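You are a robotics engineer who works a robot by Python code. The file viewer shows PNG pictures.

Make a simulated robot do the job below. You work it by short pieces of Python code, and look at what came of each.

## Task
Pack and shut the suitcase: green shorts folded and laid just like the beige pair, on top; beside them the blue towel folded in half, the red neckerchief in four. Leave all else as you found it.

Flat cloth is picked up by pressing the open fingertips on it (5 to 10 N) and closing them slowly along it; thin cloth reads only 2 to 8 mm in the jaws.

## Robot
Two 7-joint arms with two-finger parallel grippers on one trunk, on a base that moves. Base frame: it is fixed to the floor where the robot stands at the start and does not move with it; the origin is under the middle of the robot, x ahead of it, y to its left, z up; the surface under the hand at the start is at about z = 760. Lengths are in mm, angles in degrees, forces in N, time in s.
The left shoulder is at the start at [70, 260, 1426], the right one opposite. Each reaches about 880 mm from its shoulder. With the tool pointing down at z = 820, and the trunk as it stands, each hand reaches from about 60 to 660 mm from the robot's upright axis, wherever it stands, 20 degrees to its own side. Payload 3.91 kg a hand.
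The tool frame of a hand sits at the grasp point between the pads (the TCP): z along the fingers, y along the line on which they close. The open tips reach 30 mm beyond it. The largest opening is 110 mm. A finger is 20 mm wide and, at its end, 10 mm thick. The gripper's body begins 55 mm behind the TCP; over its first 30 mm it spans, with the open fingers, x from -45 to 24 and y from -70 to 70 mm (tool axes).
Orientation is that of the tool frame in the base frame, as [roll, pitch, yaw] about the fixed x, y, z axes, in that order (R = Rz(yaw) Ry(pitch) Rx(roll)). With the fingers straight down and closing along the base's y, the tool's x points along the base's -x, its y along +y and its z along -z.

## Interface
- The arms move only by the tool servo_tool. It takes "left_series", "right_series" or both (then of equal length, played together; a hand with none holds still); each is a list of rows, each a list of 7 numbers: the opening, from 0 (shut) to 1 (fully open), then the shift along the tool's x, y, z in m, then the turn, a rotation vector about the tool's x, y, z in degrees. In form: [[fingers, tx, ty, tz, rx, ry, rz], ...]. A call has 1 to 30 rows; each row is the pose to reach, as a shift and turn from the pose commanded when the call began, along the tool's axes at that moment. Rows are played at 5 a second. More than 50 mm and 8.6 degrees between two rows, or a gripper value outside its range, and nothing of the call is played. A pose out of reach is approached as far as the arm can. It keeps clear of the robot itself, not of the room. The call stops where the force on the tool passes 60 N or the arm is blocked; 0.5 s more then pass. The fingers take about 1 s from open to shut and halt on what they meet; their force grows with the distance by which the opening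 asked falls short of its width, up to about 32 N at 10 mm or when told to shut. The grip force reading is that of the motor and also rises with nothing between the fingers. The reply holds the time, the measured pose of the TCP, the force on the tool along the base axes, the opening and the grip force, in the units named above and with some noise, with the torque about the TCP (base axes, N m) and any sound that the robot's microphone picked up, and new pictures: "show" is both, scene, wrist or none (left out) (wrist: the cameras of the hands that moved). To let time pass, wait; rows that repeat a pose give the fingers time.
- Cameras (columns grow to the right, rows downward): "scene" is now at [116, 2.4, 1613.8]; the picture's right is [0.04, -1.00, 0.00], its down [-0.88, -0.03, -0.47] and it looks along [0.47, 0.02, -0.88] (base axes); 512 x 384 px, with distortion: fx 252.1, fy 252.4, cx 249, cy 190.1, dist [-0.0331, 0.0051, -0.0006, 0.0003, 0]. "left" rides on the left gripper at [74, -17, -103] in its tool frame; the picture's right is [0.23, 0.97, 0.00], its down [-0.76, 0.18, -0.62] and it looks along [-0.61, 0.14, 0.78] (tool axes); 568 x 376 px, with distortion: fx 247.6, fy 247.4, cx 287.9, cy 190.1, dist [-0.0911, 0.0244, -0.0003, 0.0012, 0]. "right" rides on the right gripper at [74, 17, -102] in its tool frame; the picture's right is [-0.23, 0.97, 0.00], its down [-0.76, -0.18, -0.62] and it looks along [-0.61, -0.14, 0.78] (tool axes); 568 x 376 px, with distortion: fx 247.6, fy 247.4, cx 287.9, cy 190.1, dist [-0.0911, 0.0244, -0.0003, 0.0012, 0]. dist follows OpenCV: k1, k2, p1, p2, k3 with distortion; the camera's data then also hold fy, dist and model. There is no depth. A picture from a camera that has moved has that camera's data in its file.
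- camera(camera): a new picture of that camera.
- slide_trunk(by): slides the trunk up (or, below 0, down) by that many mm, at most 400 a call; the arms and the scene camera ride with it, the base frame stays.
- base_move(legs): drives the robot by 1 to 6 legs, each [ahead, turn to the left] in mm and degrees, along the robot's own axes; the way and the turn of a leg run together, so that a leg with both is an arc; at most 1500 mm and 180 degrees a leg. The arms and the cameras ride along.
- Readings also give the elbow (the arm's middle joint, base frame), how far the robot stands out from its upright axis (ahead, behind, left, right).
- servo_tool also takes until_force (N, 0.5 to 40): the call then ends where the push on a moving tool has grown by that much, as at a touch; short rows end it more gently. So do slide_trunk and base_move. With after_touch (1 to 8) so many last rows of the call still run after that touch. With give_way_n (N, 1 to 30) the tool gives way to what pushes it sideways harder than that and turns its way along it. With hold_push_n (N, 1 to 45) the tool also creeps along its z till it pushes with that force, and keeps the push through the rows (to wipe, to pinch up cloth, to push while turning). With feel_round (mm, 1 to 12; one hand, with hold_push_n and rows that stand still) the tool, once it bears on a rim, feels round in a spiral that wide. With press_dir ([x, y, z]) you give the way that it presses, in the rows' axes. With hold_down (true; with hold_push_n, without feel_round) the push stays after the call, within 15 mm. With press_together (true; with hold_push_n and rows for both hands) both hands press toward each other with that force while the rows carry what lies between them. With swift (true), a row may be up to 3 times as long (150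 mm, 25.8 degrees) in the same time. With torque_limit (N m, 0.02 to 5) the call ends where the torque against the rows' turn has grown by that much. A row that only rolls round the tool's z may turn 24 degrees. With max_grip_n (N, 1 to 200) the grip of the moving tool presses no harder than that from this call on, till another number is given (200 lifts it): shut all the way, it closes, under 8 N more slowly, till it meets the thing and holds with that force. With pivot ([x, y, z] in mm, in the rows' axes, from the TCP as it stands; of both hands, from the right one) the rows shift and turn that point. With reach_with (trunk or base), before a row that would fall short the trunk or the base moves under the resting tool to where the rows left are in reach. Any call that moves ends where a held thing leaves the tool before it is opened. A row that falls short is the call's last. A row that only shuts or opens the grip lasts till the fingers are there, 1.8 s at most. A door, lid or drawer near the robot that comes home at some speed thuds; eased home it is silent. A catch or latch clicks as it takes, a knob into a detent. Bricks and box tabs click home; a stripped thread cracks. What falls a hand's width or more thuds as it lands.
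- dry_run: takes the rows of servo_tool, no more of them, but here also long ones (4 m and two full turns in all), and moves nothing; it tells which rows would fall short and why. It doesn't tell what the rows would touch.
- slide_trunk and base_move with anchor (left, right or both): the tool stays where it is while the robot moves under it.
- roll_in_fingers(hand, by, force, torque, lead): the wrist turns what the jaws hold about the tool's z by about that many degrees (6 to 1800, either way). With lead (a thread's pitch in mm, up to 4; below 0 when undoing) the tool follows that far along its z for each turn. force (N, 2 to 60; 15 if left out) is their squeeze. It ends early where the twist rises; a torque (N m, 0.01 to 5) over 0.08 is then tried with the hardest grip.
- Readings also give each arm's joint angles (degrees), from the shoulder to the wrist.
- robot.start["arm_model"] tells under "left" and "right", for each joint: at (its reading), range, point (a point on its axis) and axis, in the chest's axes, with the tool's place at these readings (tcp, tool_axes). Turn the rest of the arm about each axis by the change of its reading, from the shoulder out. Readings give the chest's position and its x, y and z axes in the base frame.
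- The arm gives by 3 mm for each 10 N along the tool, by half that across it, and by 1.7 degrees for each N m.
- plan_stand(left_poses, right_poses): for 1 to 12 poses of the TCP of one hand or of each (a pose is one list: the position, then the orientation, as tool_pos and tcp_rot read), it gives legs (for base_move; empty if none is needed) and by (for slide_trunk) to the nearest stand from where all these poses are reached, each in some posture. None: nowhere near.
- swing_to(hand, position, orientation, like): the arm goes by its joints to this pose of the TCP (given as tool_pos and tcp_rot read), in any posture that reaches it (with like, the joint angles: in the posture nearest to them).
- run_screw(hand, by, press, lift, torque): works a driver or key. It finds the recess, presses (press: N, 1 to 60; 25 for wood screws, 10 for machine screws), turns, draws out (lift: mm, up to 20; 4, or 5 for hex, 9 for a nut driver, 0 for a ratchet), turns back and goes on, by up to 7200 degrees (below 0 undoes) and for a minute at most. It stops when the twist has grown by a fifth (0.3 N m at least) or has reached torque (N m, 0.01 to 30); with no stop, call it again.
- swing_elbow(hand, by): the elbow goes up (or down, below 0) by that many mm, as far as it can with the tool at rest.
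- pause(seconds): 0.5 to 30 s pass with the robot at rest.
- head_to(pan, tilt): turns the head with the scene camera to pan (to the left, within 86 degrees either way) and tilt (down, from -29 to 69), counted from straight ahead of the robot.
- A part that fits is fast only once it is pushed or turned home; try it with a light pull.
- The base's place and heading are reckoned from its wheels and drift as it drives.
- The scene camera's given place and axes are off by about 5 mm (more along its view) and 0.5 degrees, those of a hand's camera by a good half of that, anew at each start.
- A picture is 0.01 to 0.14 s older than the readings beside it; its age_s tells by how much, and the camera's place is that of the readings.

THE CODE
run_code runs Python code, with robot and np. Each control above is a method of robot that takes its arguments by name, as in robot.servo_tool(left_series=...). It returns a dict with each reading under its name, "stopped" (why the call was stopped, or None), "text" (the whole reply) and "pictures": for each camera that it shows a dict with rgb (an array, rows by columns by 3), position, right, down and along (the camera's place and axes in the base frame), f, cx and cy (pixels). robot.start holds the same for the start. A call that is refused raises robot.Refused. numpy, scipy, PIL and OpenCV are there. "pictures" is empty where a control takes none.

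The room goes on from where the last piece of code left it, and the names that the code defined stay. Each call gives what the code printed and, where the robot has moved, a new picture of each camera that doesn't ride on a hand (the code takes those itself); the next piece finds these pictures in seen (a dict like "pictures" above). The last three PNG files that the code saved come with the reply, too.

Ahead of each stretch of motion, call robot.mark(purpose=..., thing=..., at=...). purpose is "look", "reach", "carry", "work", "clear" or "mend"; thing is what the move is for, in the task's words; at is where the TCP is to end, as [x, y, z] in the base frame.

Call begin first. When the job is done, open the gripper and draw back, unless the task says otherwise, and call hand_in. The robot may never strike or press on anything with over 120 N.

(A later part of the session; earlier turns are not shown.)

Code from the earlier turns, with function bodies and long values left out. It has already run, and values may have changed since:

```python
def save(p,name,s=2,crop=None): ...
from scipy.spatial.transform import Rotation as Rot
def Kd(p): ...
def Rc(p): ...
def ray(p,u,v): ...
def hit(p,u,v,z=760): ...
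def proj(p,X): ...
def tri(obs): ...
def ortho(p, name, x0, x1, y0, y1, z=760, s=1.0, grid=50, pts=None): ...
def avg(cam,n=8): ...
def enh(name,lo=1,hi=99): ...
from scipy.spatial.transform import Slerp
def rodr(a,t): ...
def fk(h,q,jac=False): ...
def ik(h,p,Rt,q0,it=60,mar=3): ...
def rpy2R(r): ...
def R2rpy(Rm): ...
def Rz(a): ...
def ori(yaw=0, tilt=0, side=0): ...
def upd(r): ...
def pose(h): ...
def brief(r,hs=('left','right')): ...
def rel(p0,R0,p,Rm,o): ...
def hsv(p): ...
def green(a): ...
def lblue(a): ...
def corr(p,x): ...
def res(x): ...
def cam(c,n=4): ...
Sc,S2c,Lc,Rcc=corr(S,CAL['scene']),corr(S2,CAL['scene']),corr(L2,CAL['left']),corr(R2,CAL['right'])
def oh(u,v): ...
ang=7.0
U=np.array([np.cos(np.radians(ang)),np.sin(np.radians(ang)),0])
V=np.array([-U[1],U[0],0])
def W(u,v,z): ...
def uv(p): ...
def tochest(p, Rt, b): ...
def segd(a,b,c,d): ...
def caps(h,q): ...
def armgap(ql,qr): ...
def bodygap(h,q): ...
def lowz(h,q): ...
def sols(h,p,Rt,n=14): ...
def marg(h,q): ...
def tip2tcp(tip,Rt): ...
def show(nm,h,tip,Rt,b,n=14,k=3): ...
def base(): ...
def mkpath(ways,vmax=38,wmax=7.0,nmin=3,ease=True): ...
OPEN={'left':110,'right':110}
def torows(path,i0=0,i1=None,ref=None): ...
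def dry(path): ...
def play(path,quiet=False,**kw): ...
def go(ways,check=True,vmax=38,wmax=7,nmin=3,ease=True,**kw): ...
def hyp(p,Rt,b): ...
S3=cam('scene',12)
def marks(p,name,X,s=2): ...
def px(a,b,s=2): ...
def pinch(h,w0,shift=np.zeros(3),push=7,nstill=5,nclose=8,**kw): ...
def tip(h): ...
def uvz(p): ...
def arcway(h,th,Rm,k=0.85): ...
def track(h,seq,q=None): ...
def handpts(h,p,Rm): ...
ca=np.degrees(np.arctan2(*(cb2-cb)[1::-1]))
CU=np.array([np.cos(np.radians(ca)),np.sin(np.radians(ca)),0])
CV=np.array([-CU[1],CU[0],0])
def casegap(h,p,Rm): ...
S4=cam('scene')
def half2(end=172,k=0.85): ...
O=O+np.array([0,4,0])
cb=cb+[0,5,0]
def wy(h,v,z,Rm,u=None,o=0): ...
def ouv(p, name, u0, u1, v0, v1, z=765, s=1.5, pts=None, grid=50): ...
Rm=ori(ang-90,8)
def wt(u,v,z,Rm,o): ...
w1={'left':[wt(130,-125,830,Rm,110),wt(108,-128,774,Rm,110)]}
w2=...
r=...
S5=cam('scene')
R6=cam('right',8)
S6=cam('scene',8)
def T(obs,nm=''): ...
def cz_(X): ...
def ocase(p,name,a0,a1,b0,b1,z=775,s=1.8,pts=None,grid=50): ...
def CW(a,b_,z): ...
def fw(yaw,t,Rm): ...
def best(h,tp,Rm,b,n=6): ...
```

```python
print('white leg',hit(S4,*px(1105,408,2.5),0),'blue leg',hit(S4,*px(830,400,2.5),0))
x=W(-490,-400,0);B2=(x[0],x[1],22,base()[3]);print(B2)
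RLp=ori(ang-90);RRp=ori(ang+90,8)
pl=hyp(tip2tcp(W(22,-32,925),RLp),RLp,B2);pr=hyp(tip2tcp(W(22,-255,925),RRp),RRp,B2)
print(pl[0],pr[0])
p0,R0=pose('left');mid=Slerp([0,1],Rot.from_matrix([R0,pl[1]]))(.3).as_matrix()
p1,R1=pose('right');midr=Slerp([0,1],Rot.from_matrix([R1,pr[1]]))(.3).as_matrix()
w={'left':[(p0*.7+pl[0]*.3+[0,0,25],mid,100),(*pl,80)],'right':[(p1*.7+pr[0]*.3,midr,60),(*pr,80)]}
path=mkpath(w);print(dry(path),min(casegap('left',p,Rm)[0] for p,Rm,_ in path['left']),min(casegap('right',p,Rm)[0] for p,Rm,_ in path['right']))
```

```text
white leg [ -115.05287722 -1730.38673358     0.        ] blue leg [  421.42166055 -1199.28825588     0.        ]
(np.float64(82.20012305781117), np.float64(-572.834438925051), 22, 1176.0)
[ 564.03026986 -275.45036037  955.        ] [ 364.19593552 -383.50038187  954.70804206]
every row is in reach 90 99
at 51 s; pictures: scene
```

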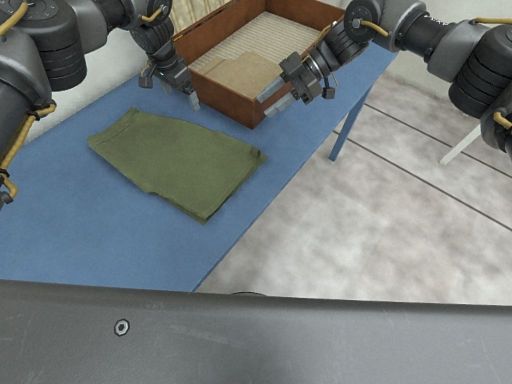

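```python
robot.mark(purpose='reach',thing='green shorts (cross fold line)',at=list(map(float,W(22,-32,800))))
r=play(path)
def legs_to(x,y,psi,back=False):
    b=base();d=np.array([x-b[0],y-b[1]]);hd=np.degrees(np.arctan2(d[1],d[0]))+(180 if back else 0);wr=lambda a:float((a+180)%360-180)
    return [[0,wr(hd-b[2])],[float(np.linalg.norm(d))*(-1 if back else 1),0],[0,wr(psi-hd)]]
lg=legs_to(*B2[:3]);print(lg)
r=upd(robot.base_move(legs=lg));brief(r);print(r['stands out'])
S7=cam('scene',8);save(S7,'a.png',2.5);ouv(S7,'b.png',-280,420,-1050,100,s=1.3,pts=[np.r_[uv(cb),0]])
```

```text
t 54.0 stopped None base [-3.2, -0.1, -46.6] chest z 1176.7
  left [563.6, -275.7, 955.0] [-180.0, -0.1, 28.6] F [0.3, 0.1, 0.0] open 79.7 0.0 q [108.8, 22.2, -117.5, 85.7, -71.3, 18.7, 47.5] elb [560.0, -43.0, 1280.0]
  right [364.3, -383.4, 954.8] [179.9, 8.2, -151.6] F [0.6, 0.3, 0.8] open 79.7 0.1 q [103.1, 4.1, -102.9, 88.9, -70.0, 11.9, 101.5] elb [116.0, -497.0, 1256.0]
  # left joints allow a turn about the tool's z of: [230.0, -130.0]
  # right joints allow a turn about the tool's z of: [70.0, -290.0]
  rows 12 err {'left': [-0.4, -0.2, 0.0], 'right': [0.1, 0.1, 0.1]}
[[0, -34.91914228510558], [579.0664198078509, 0], [0, 103.51914228510554]]
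t 63.7 stopped None base [75.9, -573.1, 20.0] chest z 1176.7
  left [552.2, -167.1, 954.8] [-179.8, -0.1, 95.4] F [0.0, 0.1, 0.0] open 79.7 0.1 q [108.7, 22.0, -117.3, 85.4, -71.5, 18.8, 47.5] elb [337.0, -79.0, 1279.0]
  right [571.9, -392.4, 954.6] [180.0, 8.2, -84.8] F [-0.6, 0.6, 0.3] open 79.7 0.0 q [103.0, 4.1, -102.7, 88.9, -70.2, 11.8, 101.3] elb [579.0, -665.0, 1256.0]
[650.0, 280.0, 460.0, 330.0]
at 64 s; pictures: scene, a.png, b.png
```

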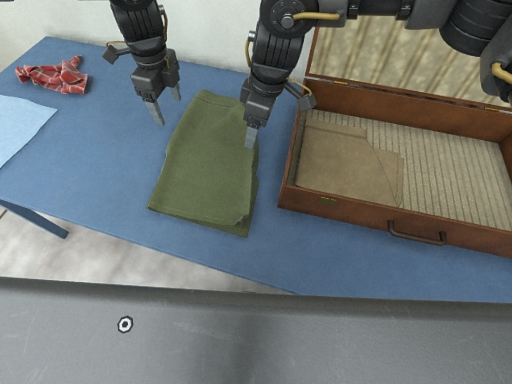

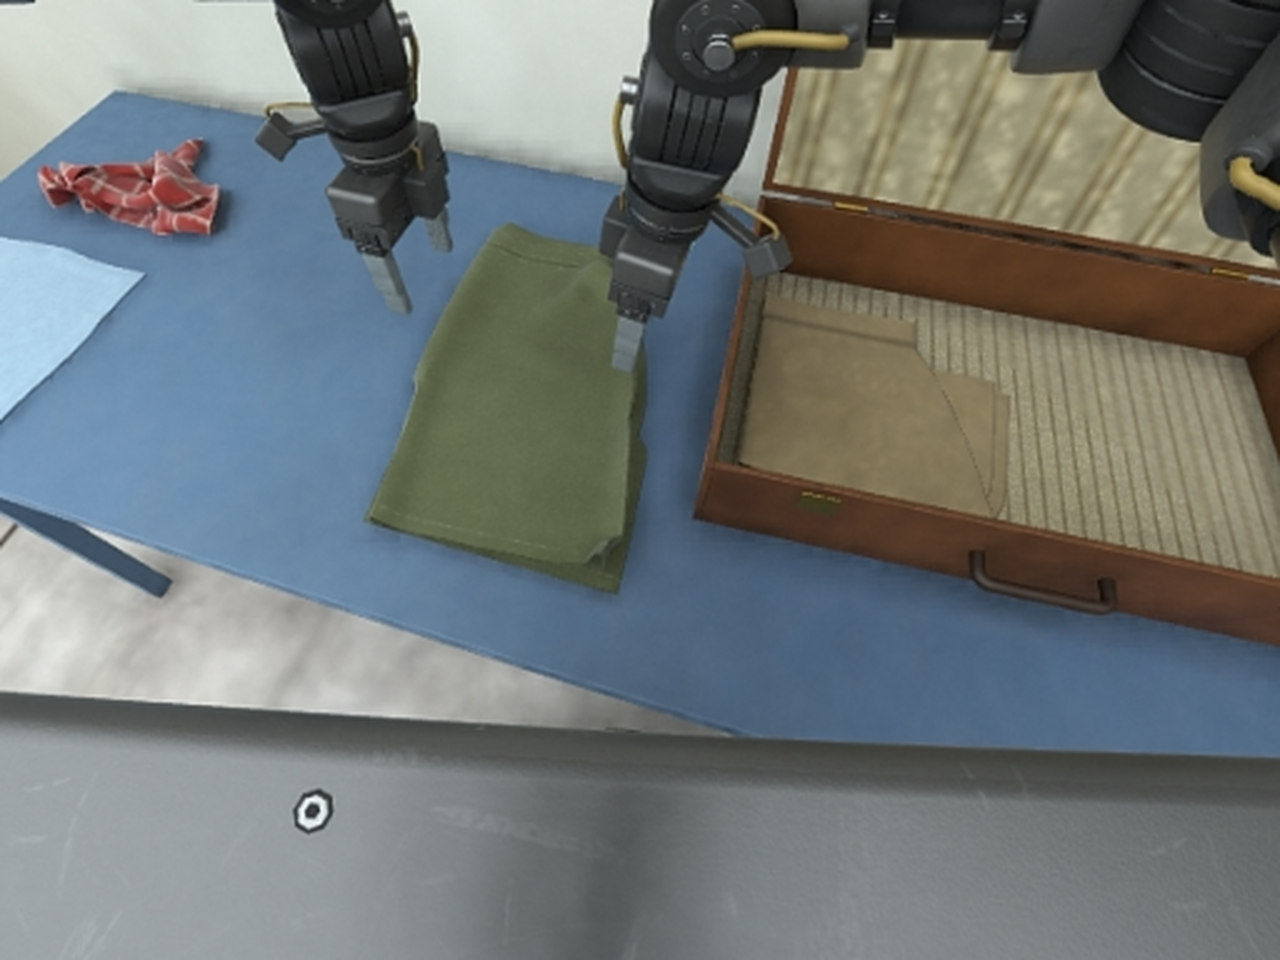

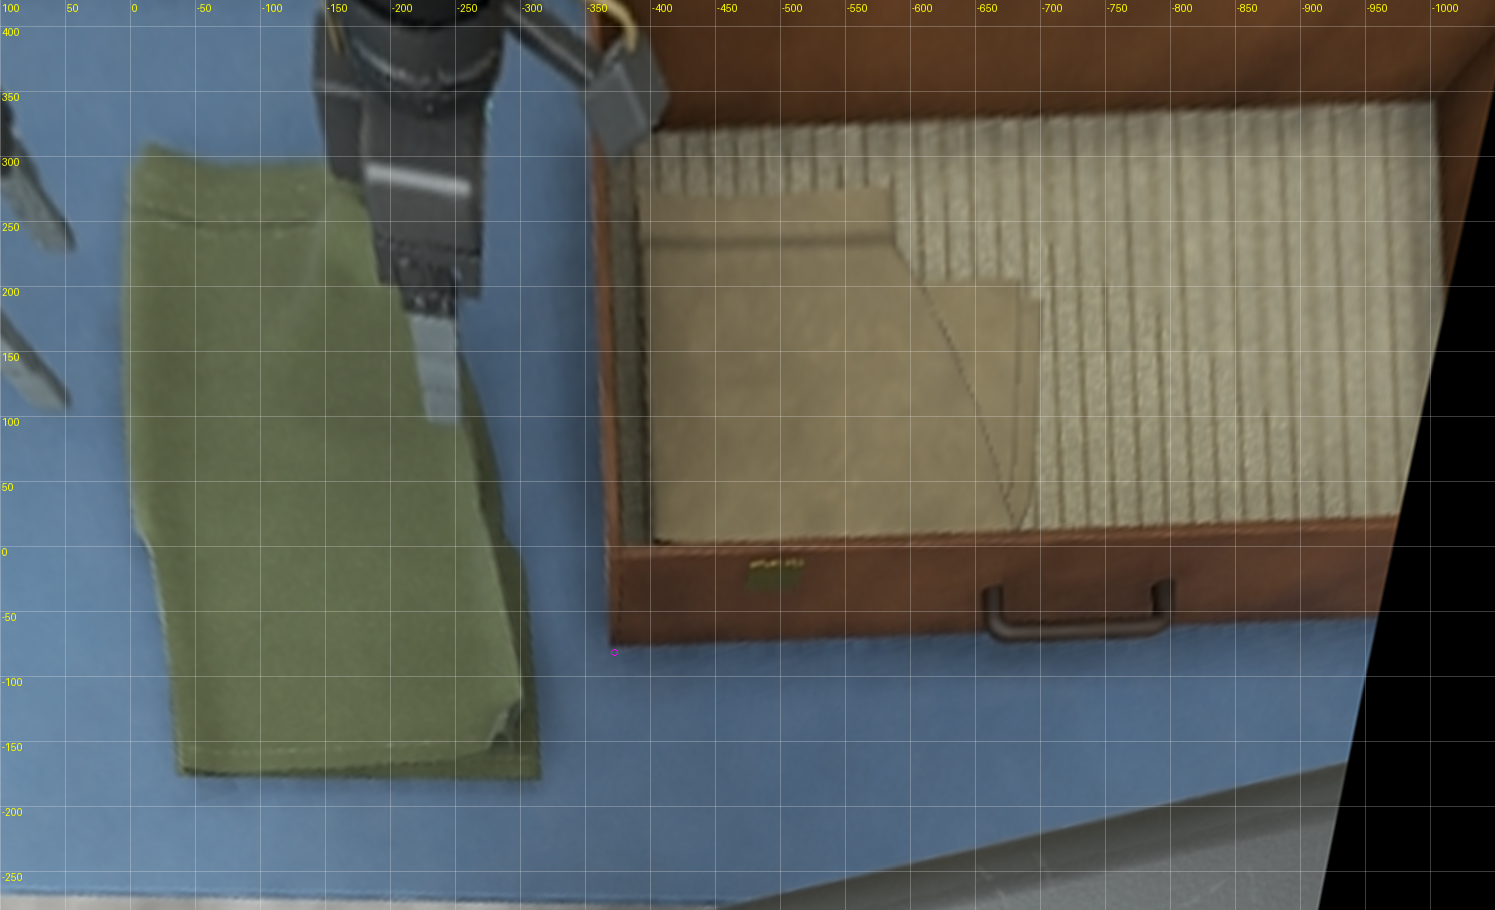

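```python
S7=cam('scene',12)
save(S7,'a.png',10,(275,95,425,225));enh('a.png',0.5,99.5)
ocase(Sc,'b.png',-30,450,-30,450,z=782,s=2);ocase(S2c,'c.png',-30,450,-30,450,z=782,s=2)
```

```text
at 64 s; pictures: a.png, b.png, c.png
```

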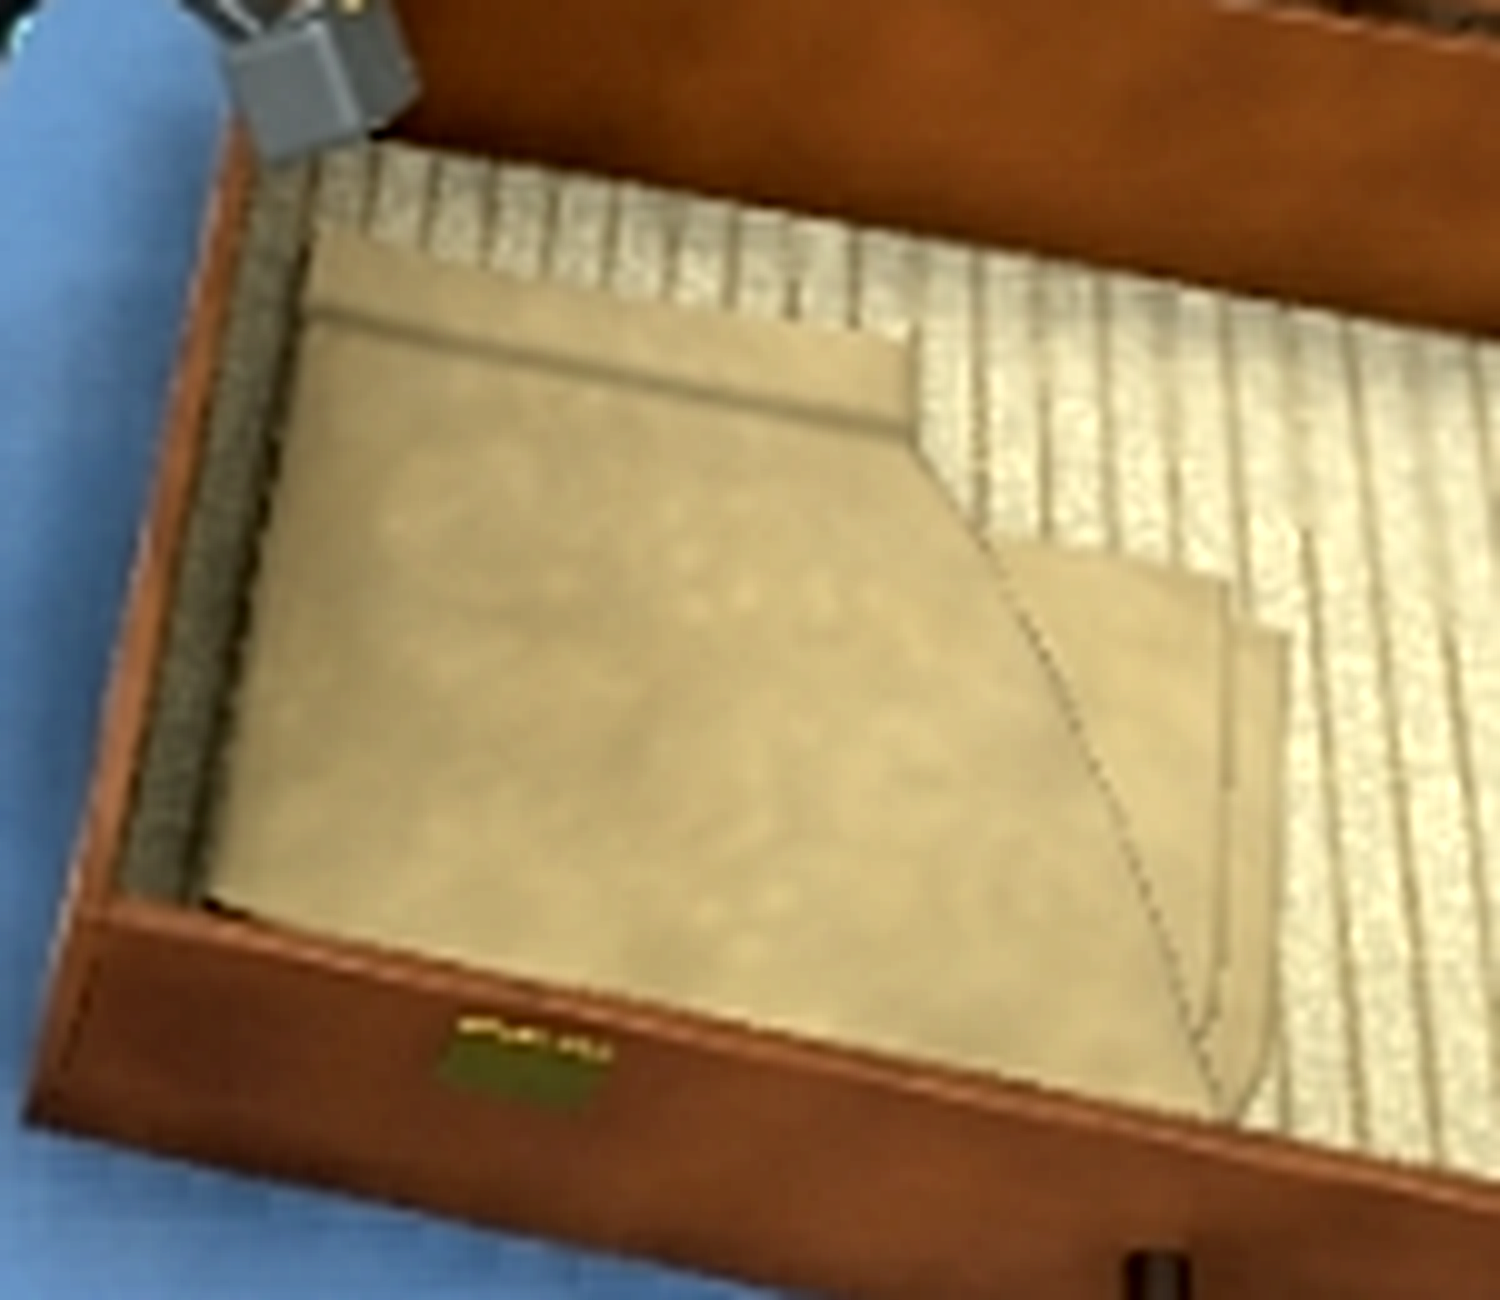

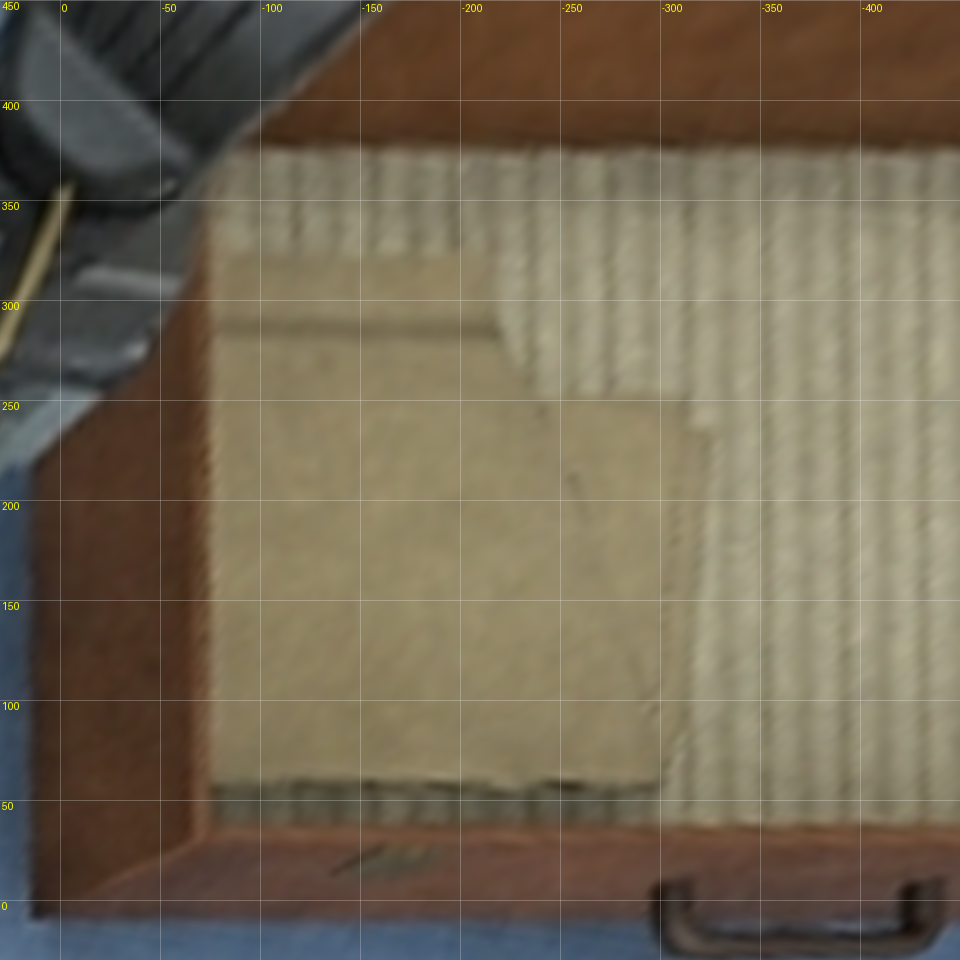

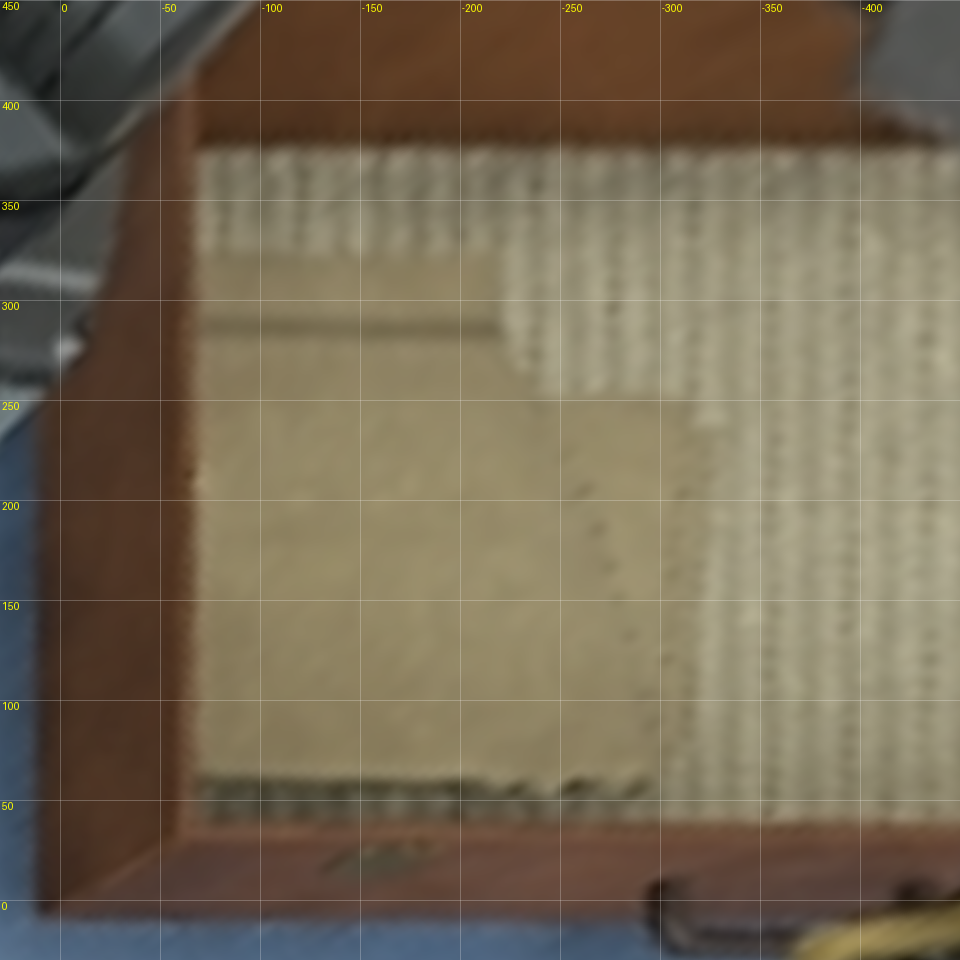

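```python
def fit2d(A,B):
    A=np.array(A)[:,:2];B=np.array(B)[:,:2];a=A.mean(0);b_=B.mean(0);H=(A-a).T@(B-b_);th=np.degrees(np.arctan2(H[0,1]-H[1,0],H[0,0]+H[1,1]))
    Rm=Rz(th);t=np.r_[b_,0]-Rm@np.r_[a,0];print('fit',round(th,2),(B-(A@Rm[:2,:2].T+t[:2])).round(1).tolist());return th,Rm,t
def reanchor(A,B):
    global O,U,V,ang,cb,CU,CV,ca
    th,Rm,t=fit2d(A,B);O=Rm@O+t;U=Rm@U;V=Rm@V;ang+=th;cb=Rm@cb+t;CU=Rm@CU;CV=Rm@CV;ca+=th
A=[W(-187,-314,0),W(-186,-35,0),W(56,439,0),cb,CW(1,-1,0)]
B=[hit(S7,*px(618,594,2.5),762),hit(S7,*px(365,519,2.5),762),hit(S7,*px(146,273,2.5),762),hit(S7,275+2.2-.5,95+112.3-.5,760),hit(S7,275+8.0-.5,95+91.8-.5,875)]
reanchor(A,B)
print(ang,ca)
print('rim front right',cz_(hit(S7,275+149.5-.5,95+119.5-.5,875)),'rim BL',cz_(hit(S7,*px(761,196,2.5),875)))
ouv(S7,'a.png',-250,350,-400,100,z=769,s=1.8);ocase(S7,'b.png',-30,450,-30,700,z=782)
L7=cam('left');R7=cam('right');ouv(L7,'c.png',-250,350,-400,100,z=769,s=1.8)
```

```text
fit -1.25 [[2.4, -2.8], [-0.2, -1.1], [0.3, -2.9], [1.2, 5.2], [-3.7, 1.5]]
5.748775881127578 8.783988497727954
rim front right [  5.3 308.1 875. ] rim BL [390.7  -7.  875. ]
at 64 s; pictures: a.png, b.png, c.png
```

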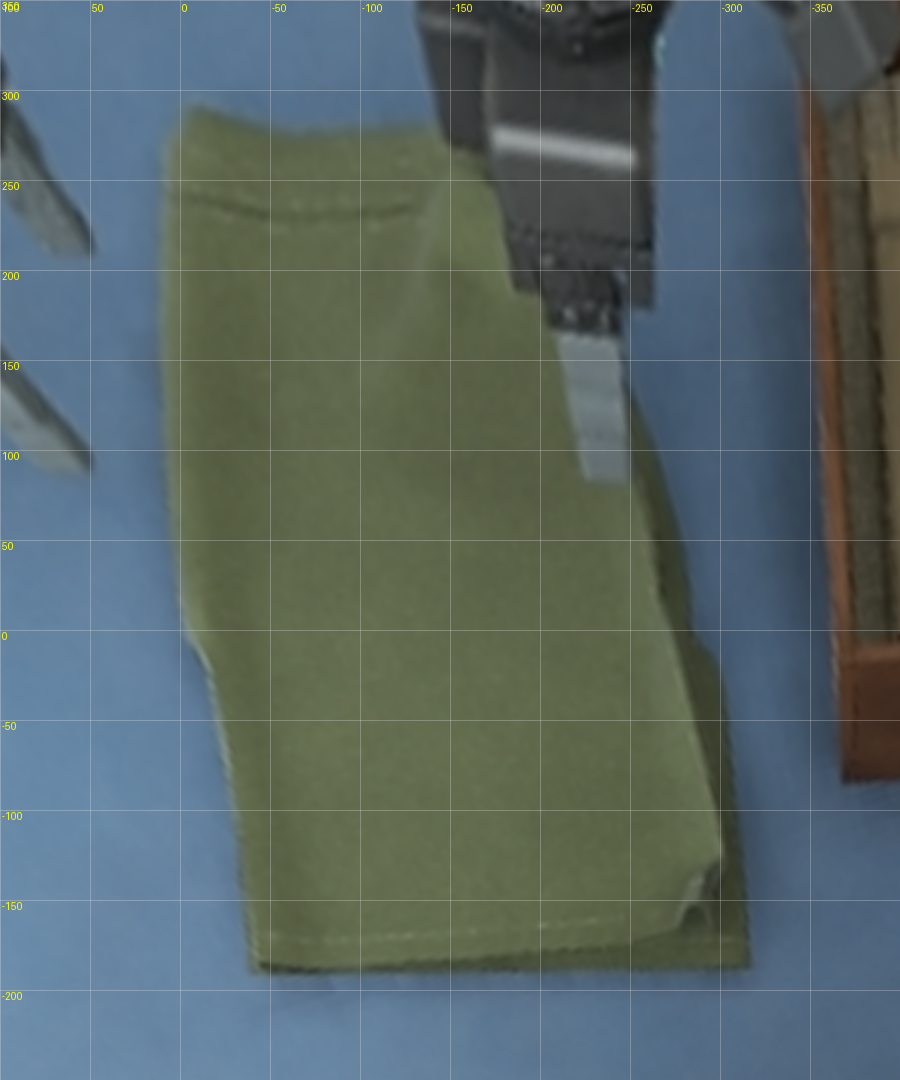

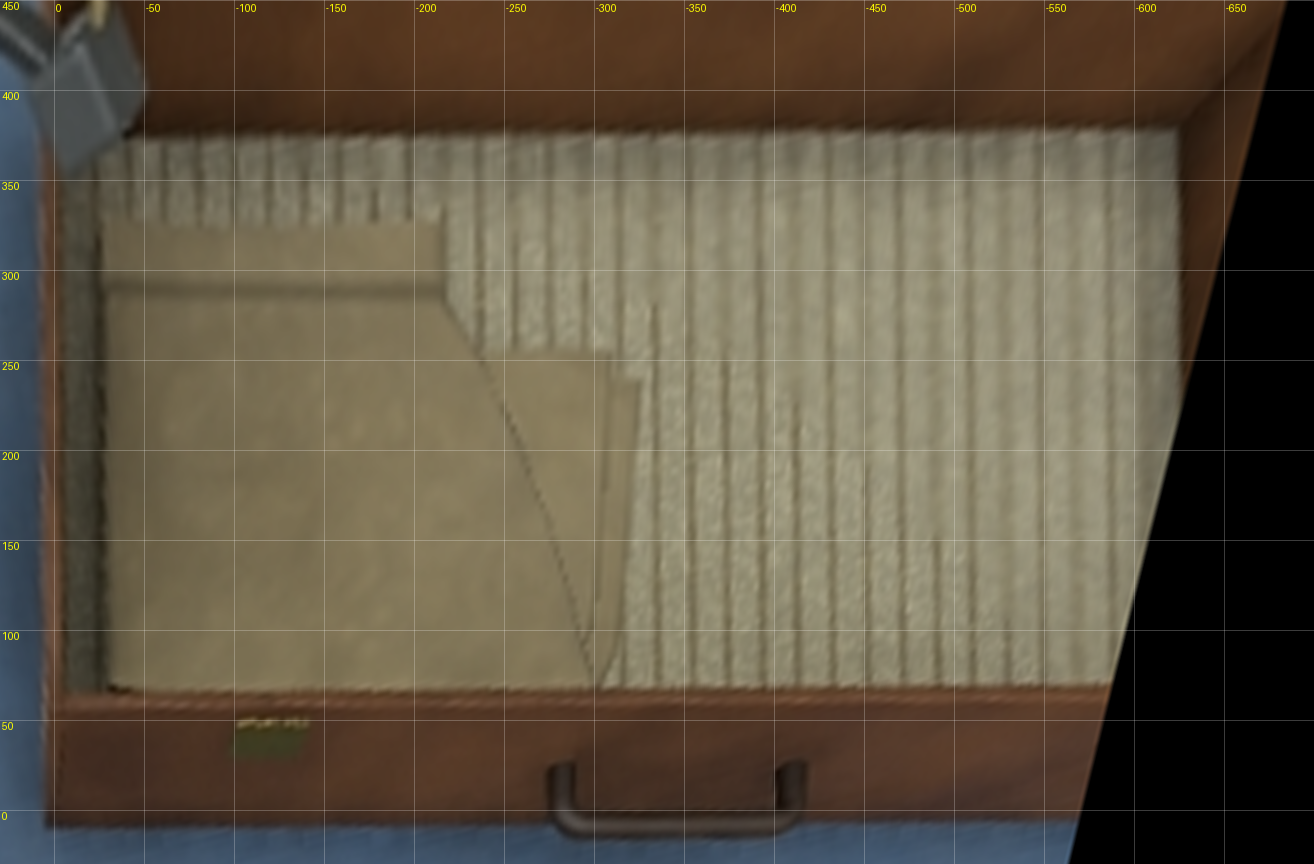

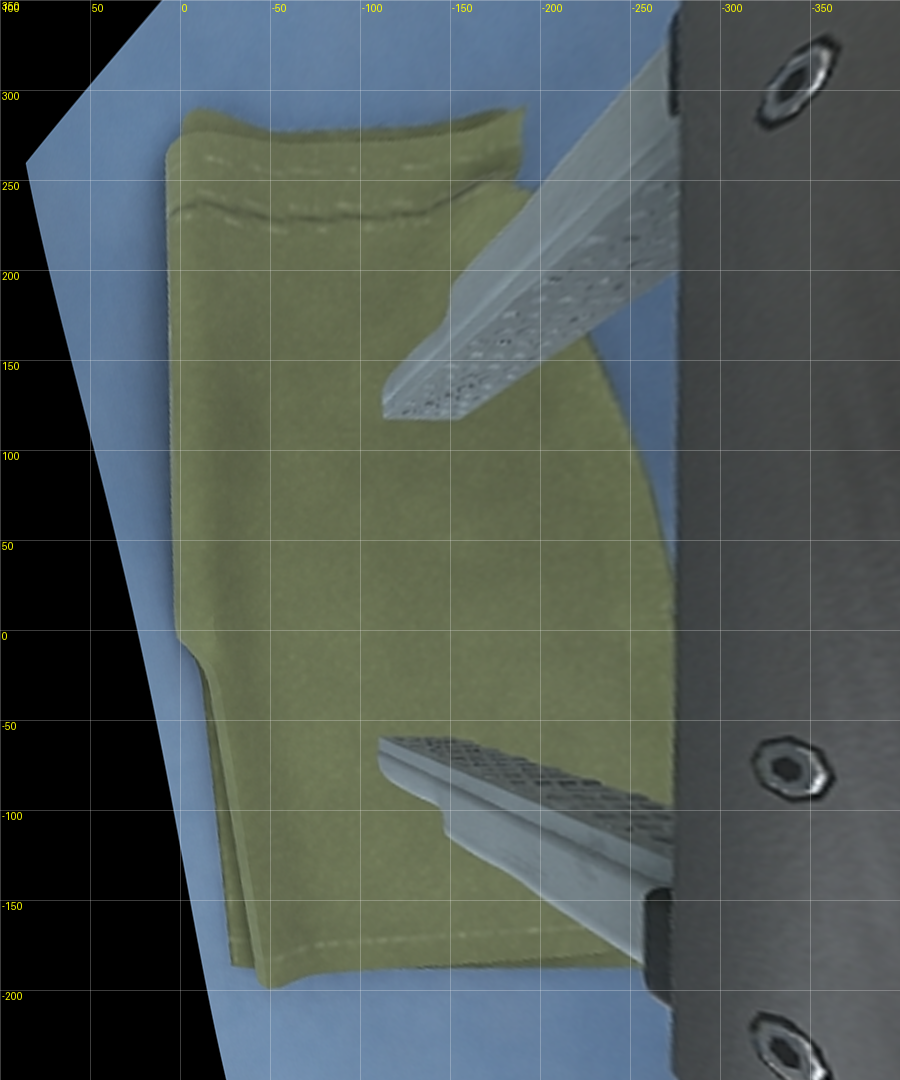

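```python
RLp=ori(ang-90);RRp=ori(ang+90,3)
w={'left':[wt(22,-38,782,RLp,80)],'right':[wt(22,-236,782,RRp,80)]}
print(casegap('right',*wt(22,-236,766,RRp,80)[:2]))
robot.mark(purpose='reach',thing='green shorts (cross fold line)',at=list(map(float,w['left'][0][0])))
def pinch2(w0,push=8,nstill=6,nclose=10,shift=None,**kw):
    ser={}
    for h in('left','right'):
        p0,R0=pose(h);sh=np.zeros(3) if shift is None else shift[h]
        rows=[rel(p0,R0,p0,R0,w0/110)]*nstill+[rel(p0,R0,p0+sh*i/nclose,R0,w0*(1-i/nclose)/110) for i in range(1,nclose+1)]
        ser[h+'_series']=rows+[rows[-1]]*2;OPEN[h]=0
    r=upd(robot.servo_tool(**ser,hold_push_n=push,**kw));brief(r);return r
r=go(w,vmax=28)
if r:
    robot.mark(purpose='work',thing='green shorts (pinch the cross fold)',at=list(map(float,W(22,-38,798))))
    r=pinch2(80,9)
    print(uvz(tip('left')),uvz(tip('right')))
    save(cam('scene'),'a.png',2.5);save(cam('left'),'b.png');save(cam('right'),'c.png')
```

```text
(29, 850)
t 65.6 stopped None base [75.9, -573.1, 20.0] chest z 1176.2
  left [560.1, -153.6, 812.1] [179.9, -0.2, 95.9] F [-0.3, 0.3, 0.4] open 79.7 0.1 q [93.9, 19.9, -122.3, 75.8, -60.7, 10.5, 43.4] elb [359.0, -84.0, 1184.0]
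  right [579.7, -352.1, 812.0] [-180.0, 3.1, -84.3] F [-0.2, 0.5, 0.2] open 79.7 0.1 q [89.0, -9.0, -113.2, 64.8, -65.4, 8.7, 90.5] elb [548.0, -587.0, 1158.0]
  # left joints allow a turn about the tool's z of: [220.0, -140.0]
  # right joints allow a turn about the tool's z of: [90.0, -280.0]
  rows 7 err {'left': [0.4, -0.3, 0.1], 'right': [0.0, -0.2, 0.0]}
t 71.5 stopped None base [75.9, -573.1, 20.0] chest z 1176.2
  left [559.5, -154.4, 796.5] [179.5, 0.2, 95.9] F [-0.3, -1.5, 8.1] open 11.2 31.9 q [91.8, 19.8, -122.1, 74.3, -59.5, 9.7, 42.4] elb [359.0, -84.0, 1171.0]
  right [578.4, -350.9, 795.5] [-179.7, 3.3, -84.1] F [-0.3, 2.3, 8.5] open 7.3 22.0 q [87.0, -9.6, -113.9, 62.8, -64.3, 7.7, 89.2] elb [544.0, -584.0, 1144.0]
  # left joints allow a turn about the tool's z of: [220.0, -140.0]
  # right joints allow a turn about the tool's z of: [100.0, -280.0]
[ 22.  -39.2 766.5] [  21.  -234.7  765.6]
at 72 s; pictures: scene, a.png, b.png, c.png
```

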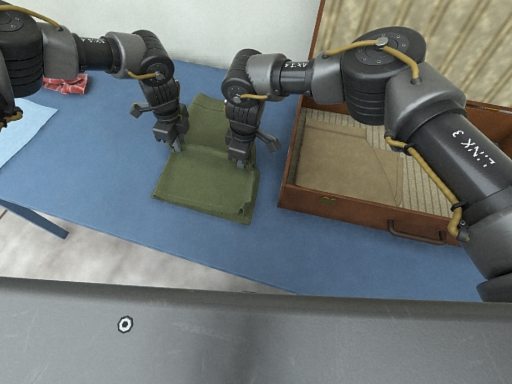

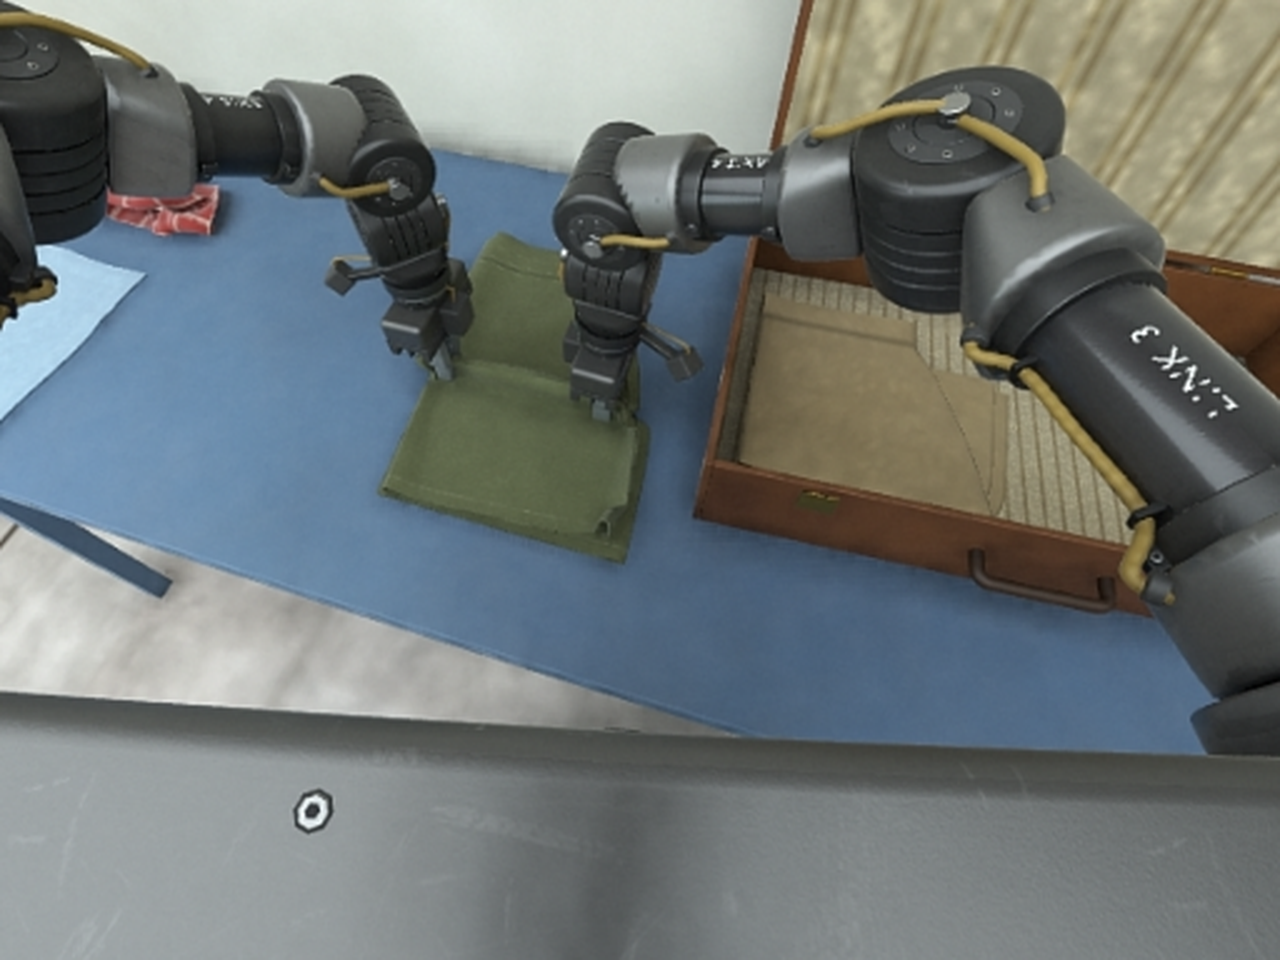

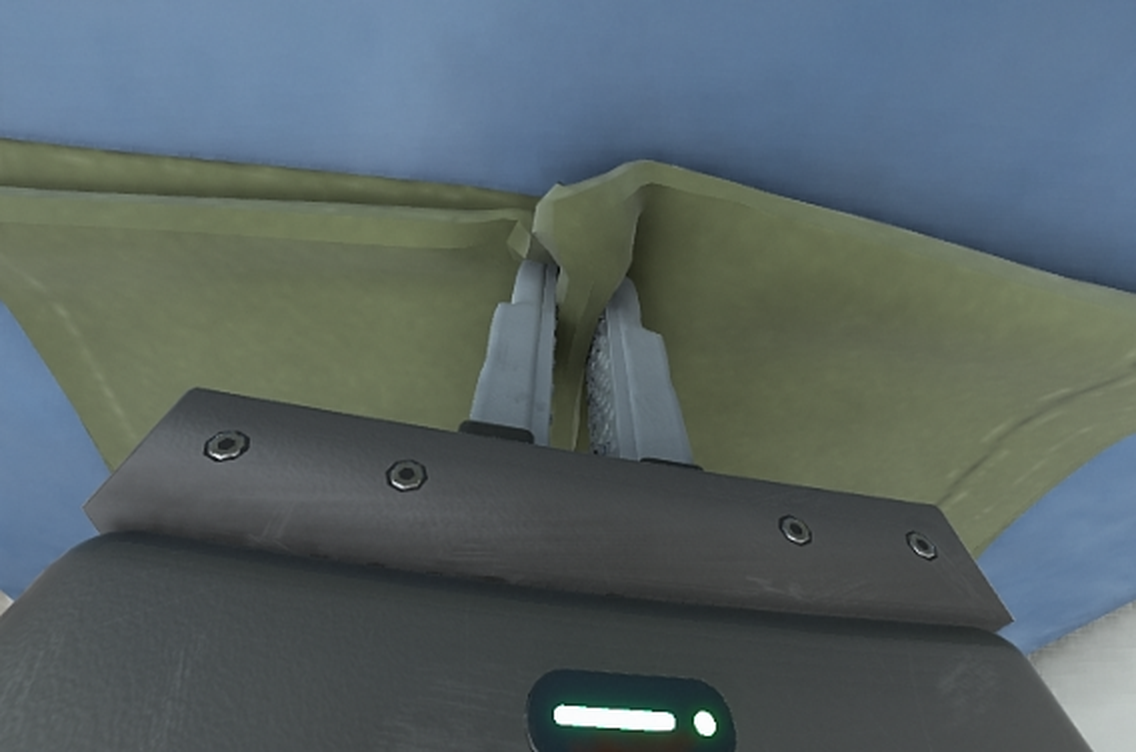

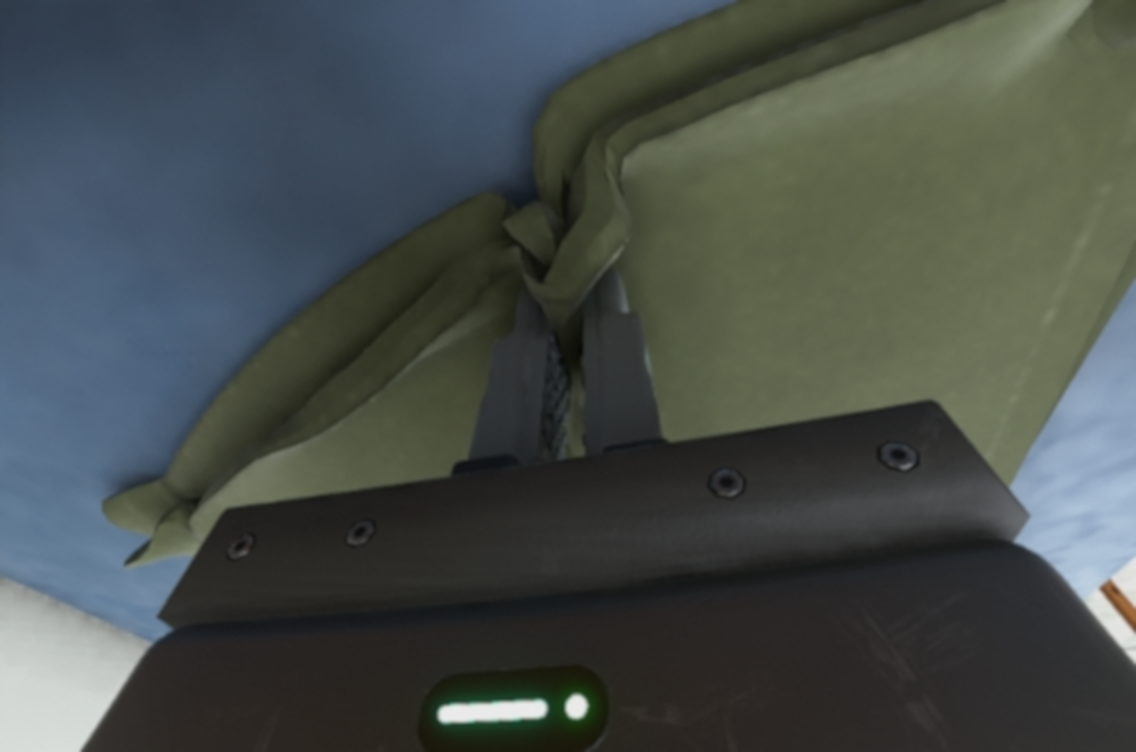

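```python
robot.mark(purpose='carry',thing='green shorts',at=list(map(float,CW(85,66,830))))
r=upd(robot.slide_trunk(by=135));brief(r)
save(cam('scene'),'a.png',2.5);save(cam('left'),'b.png');save(cam('right'),'c.png')
```

```text
t 73.6 stopped None base [75.9, -573.1, 20.0] chest z 1311.7
  left [560.0, -153.8, 925.4] [179.9, 0.2, 95.8] F [0.4, -1.9, -0.7] open 10.4 28.1 q [91.4, 19.6, -122.4, 73.9, -59.2, 9.7, 42.3] elb [360.0, -86.0, 1304.0]
  right [580.0, -350.7, 924.9] [-179.9, 3.2, -84.2] F [-0.4, 2.7, -0.7] open 7.3 22.2 q [86.6, -9.8, -114.6, 62.3, -63.8, 7.8, 89.1] elb [544.0, -583.0, 1277.0]
at 74 s; pictures: scene, a.png, b.png, c.png
```

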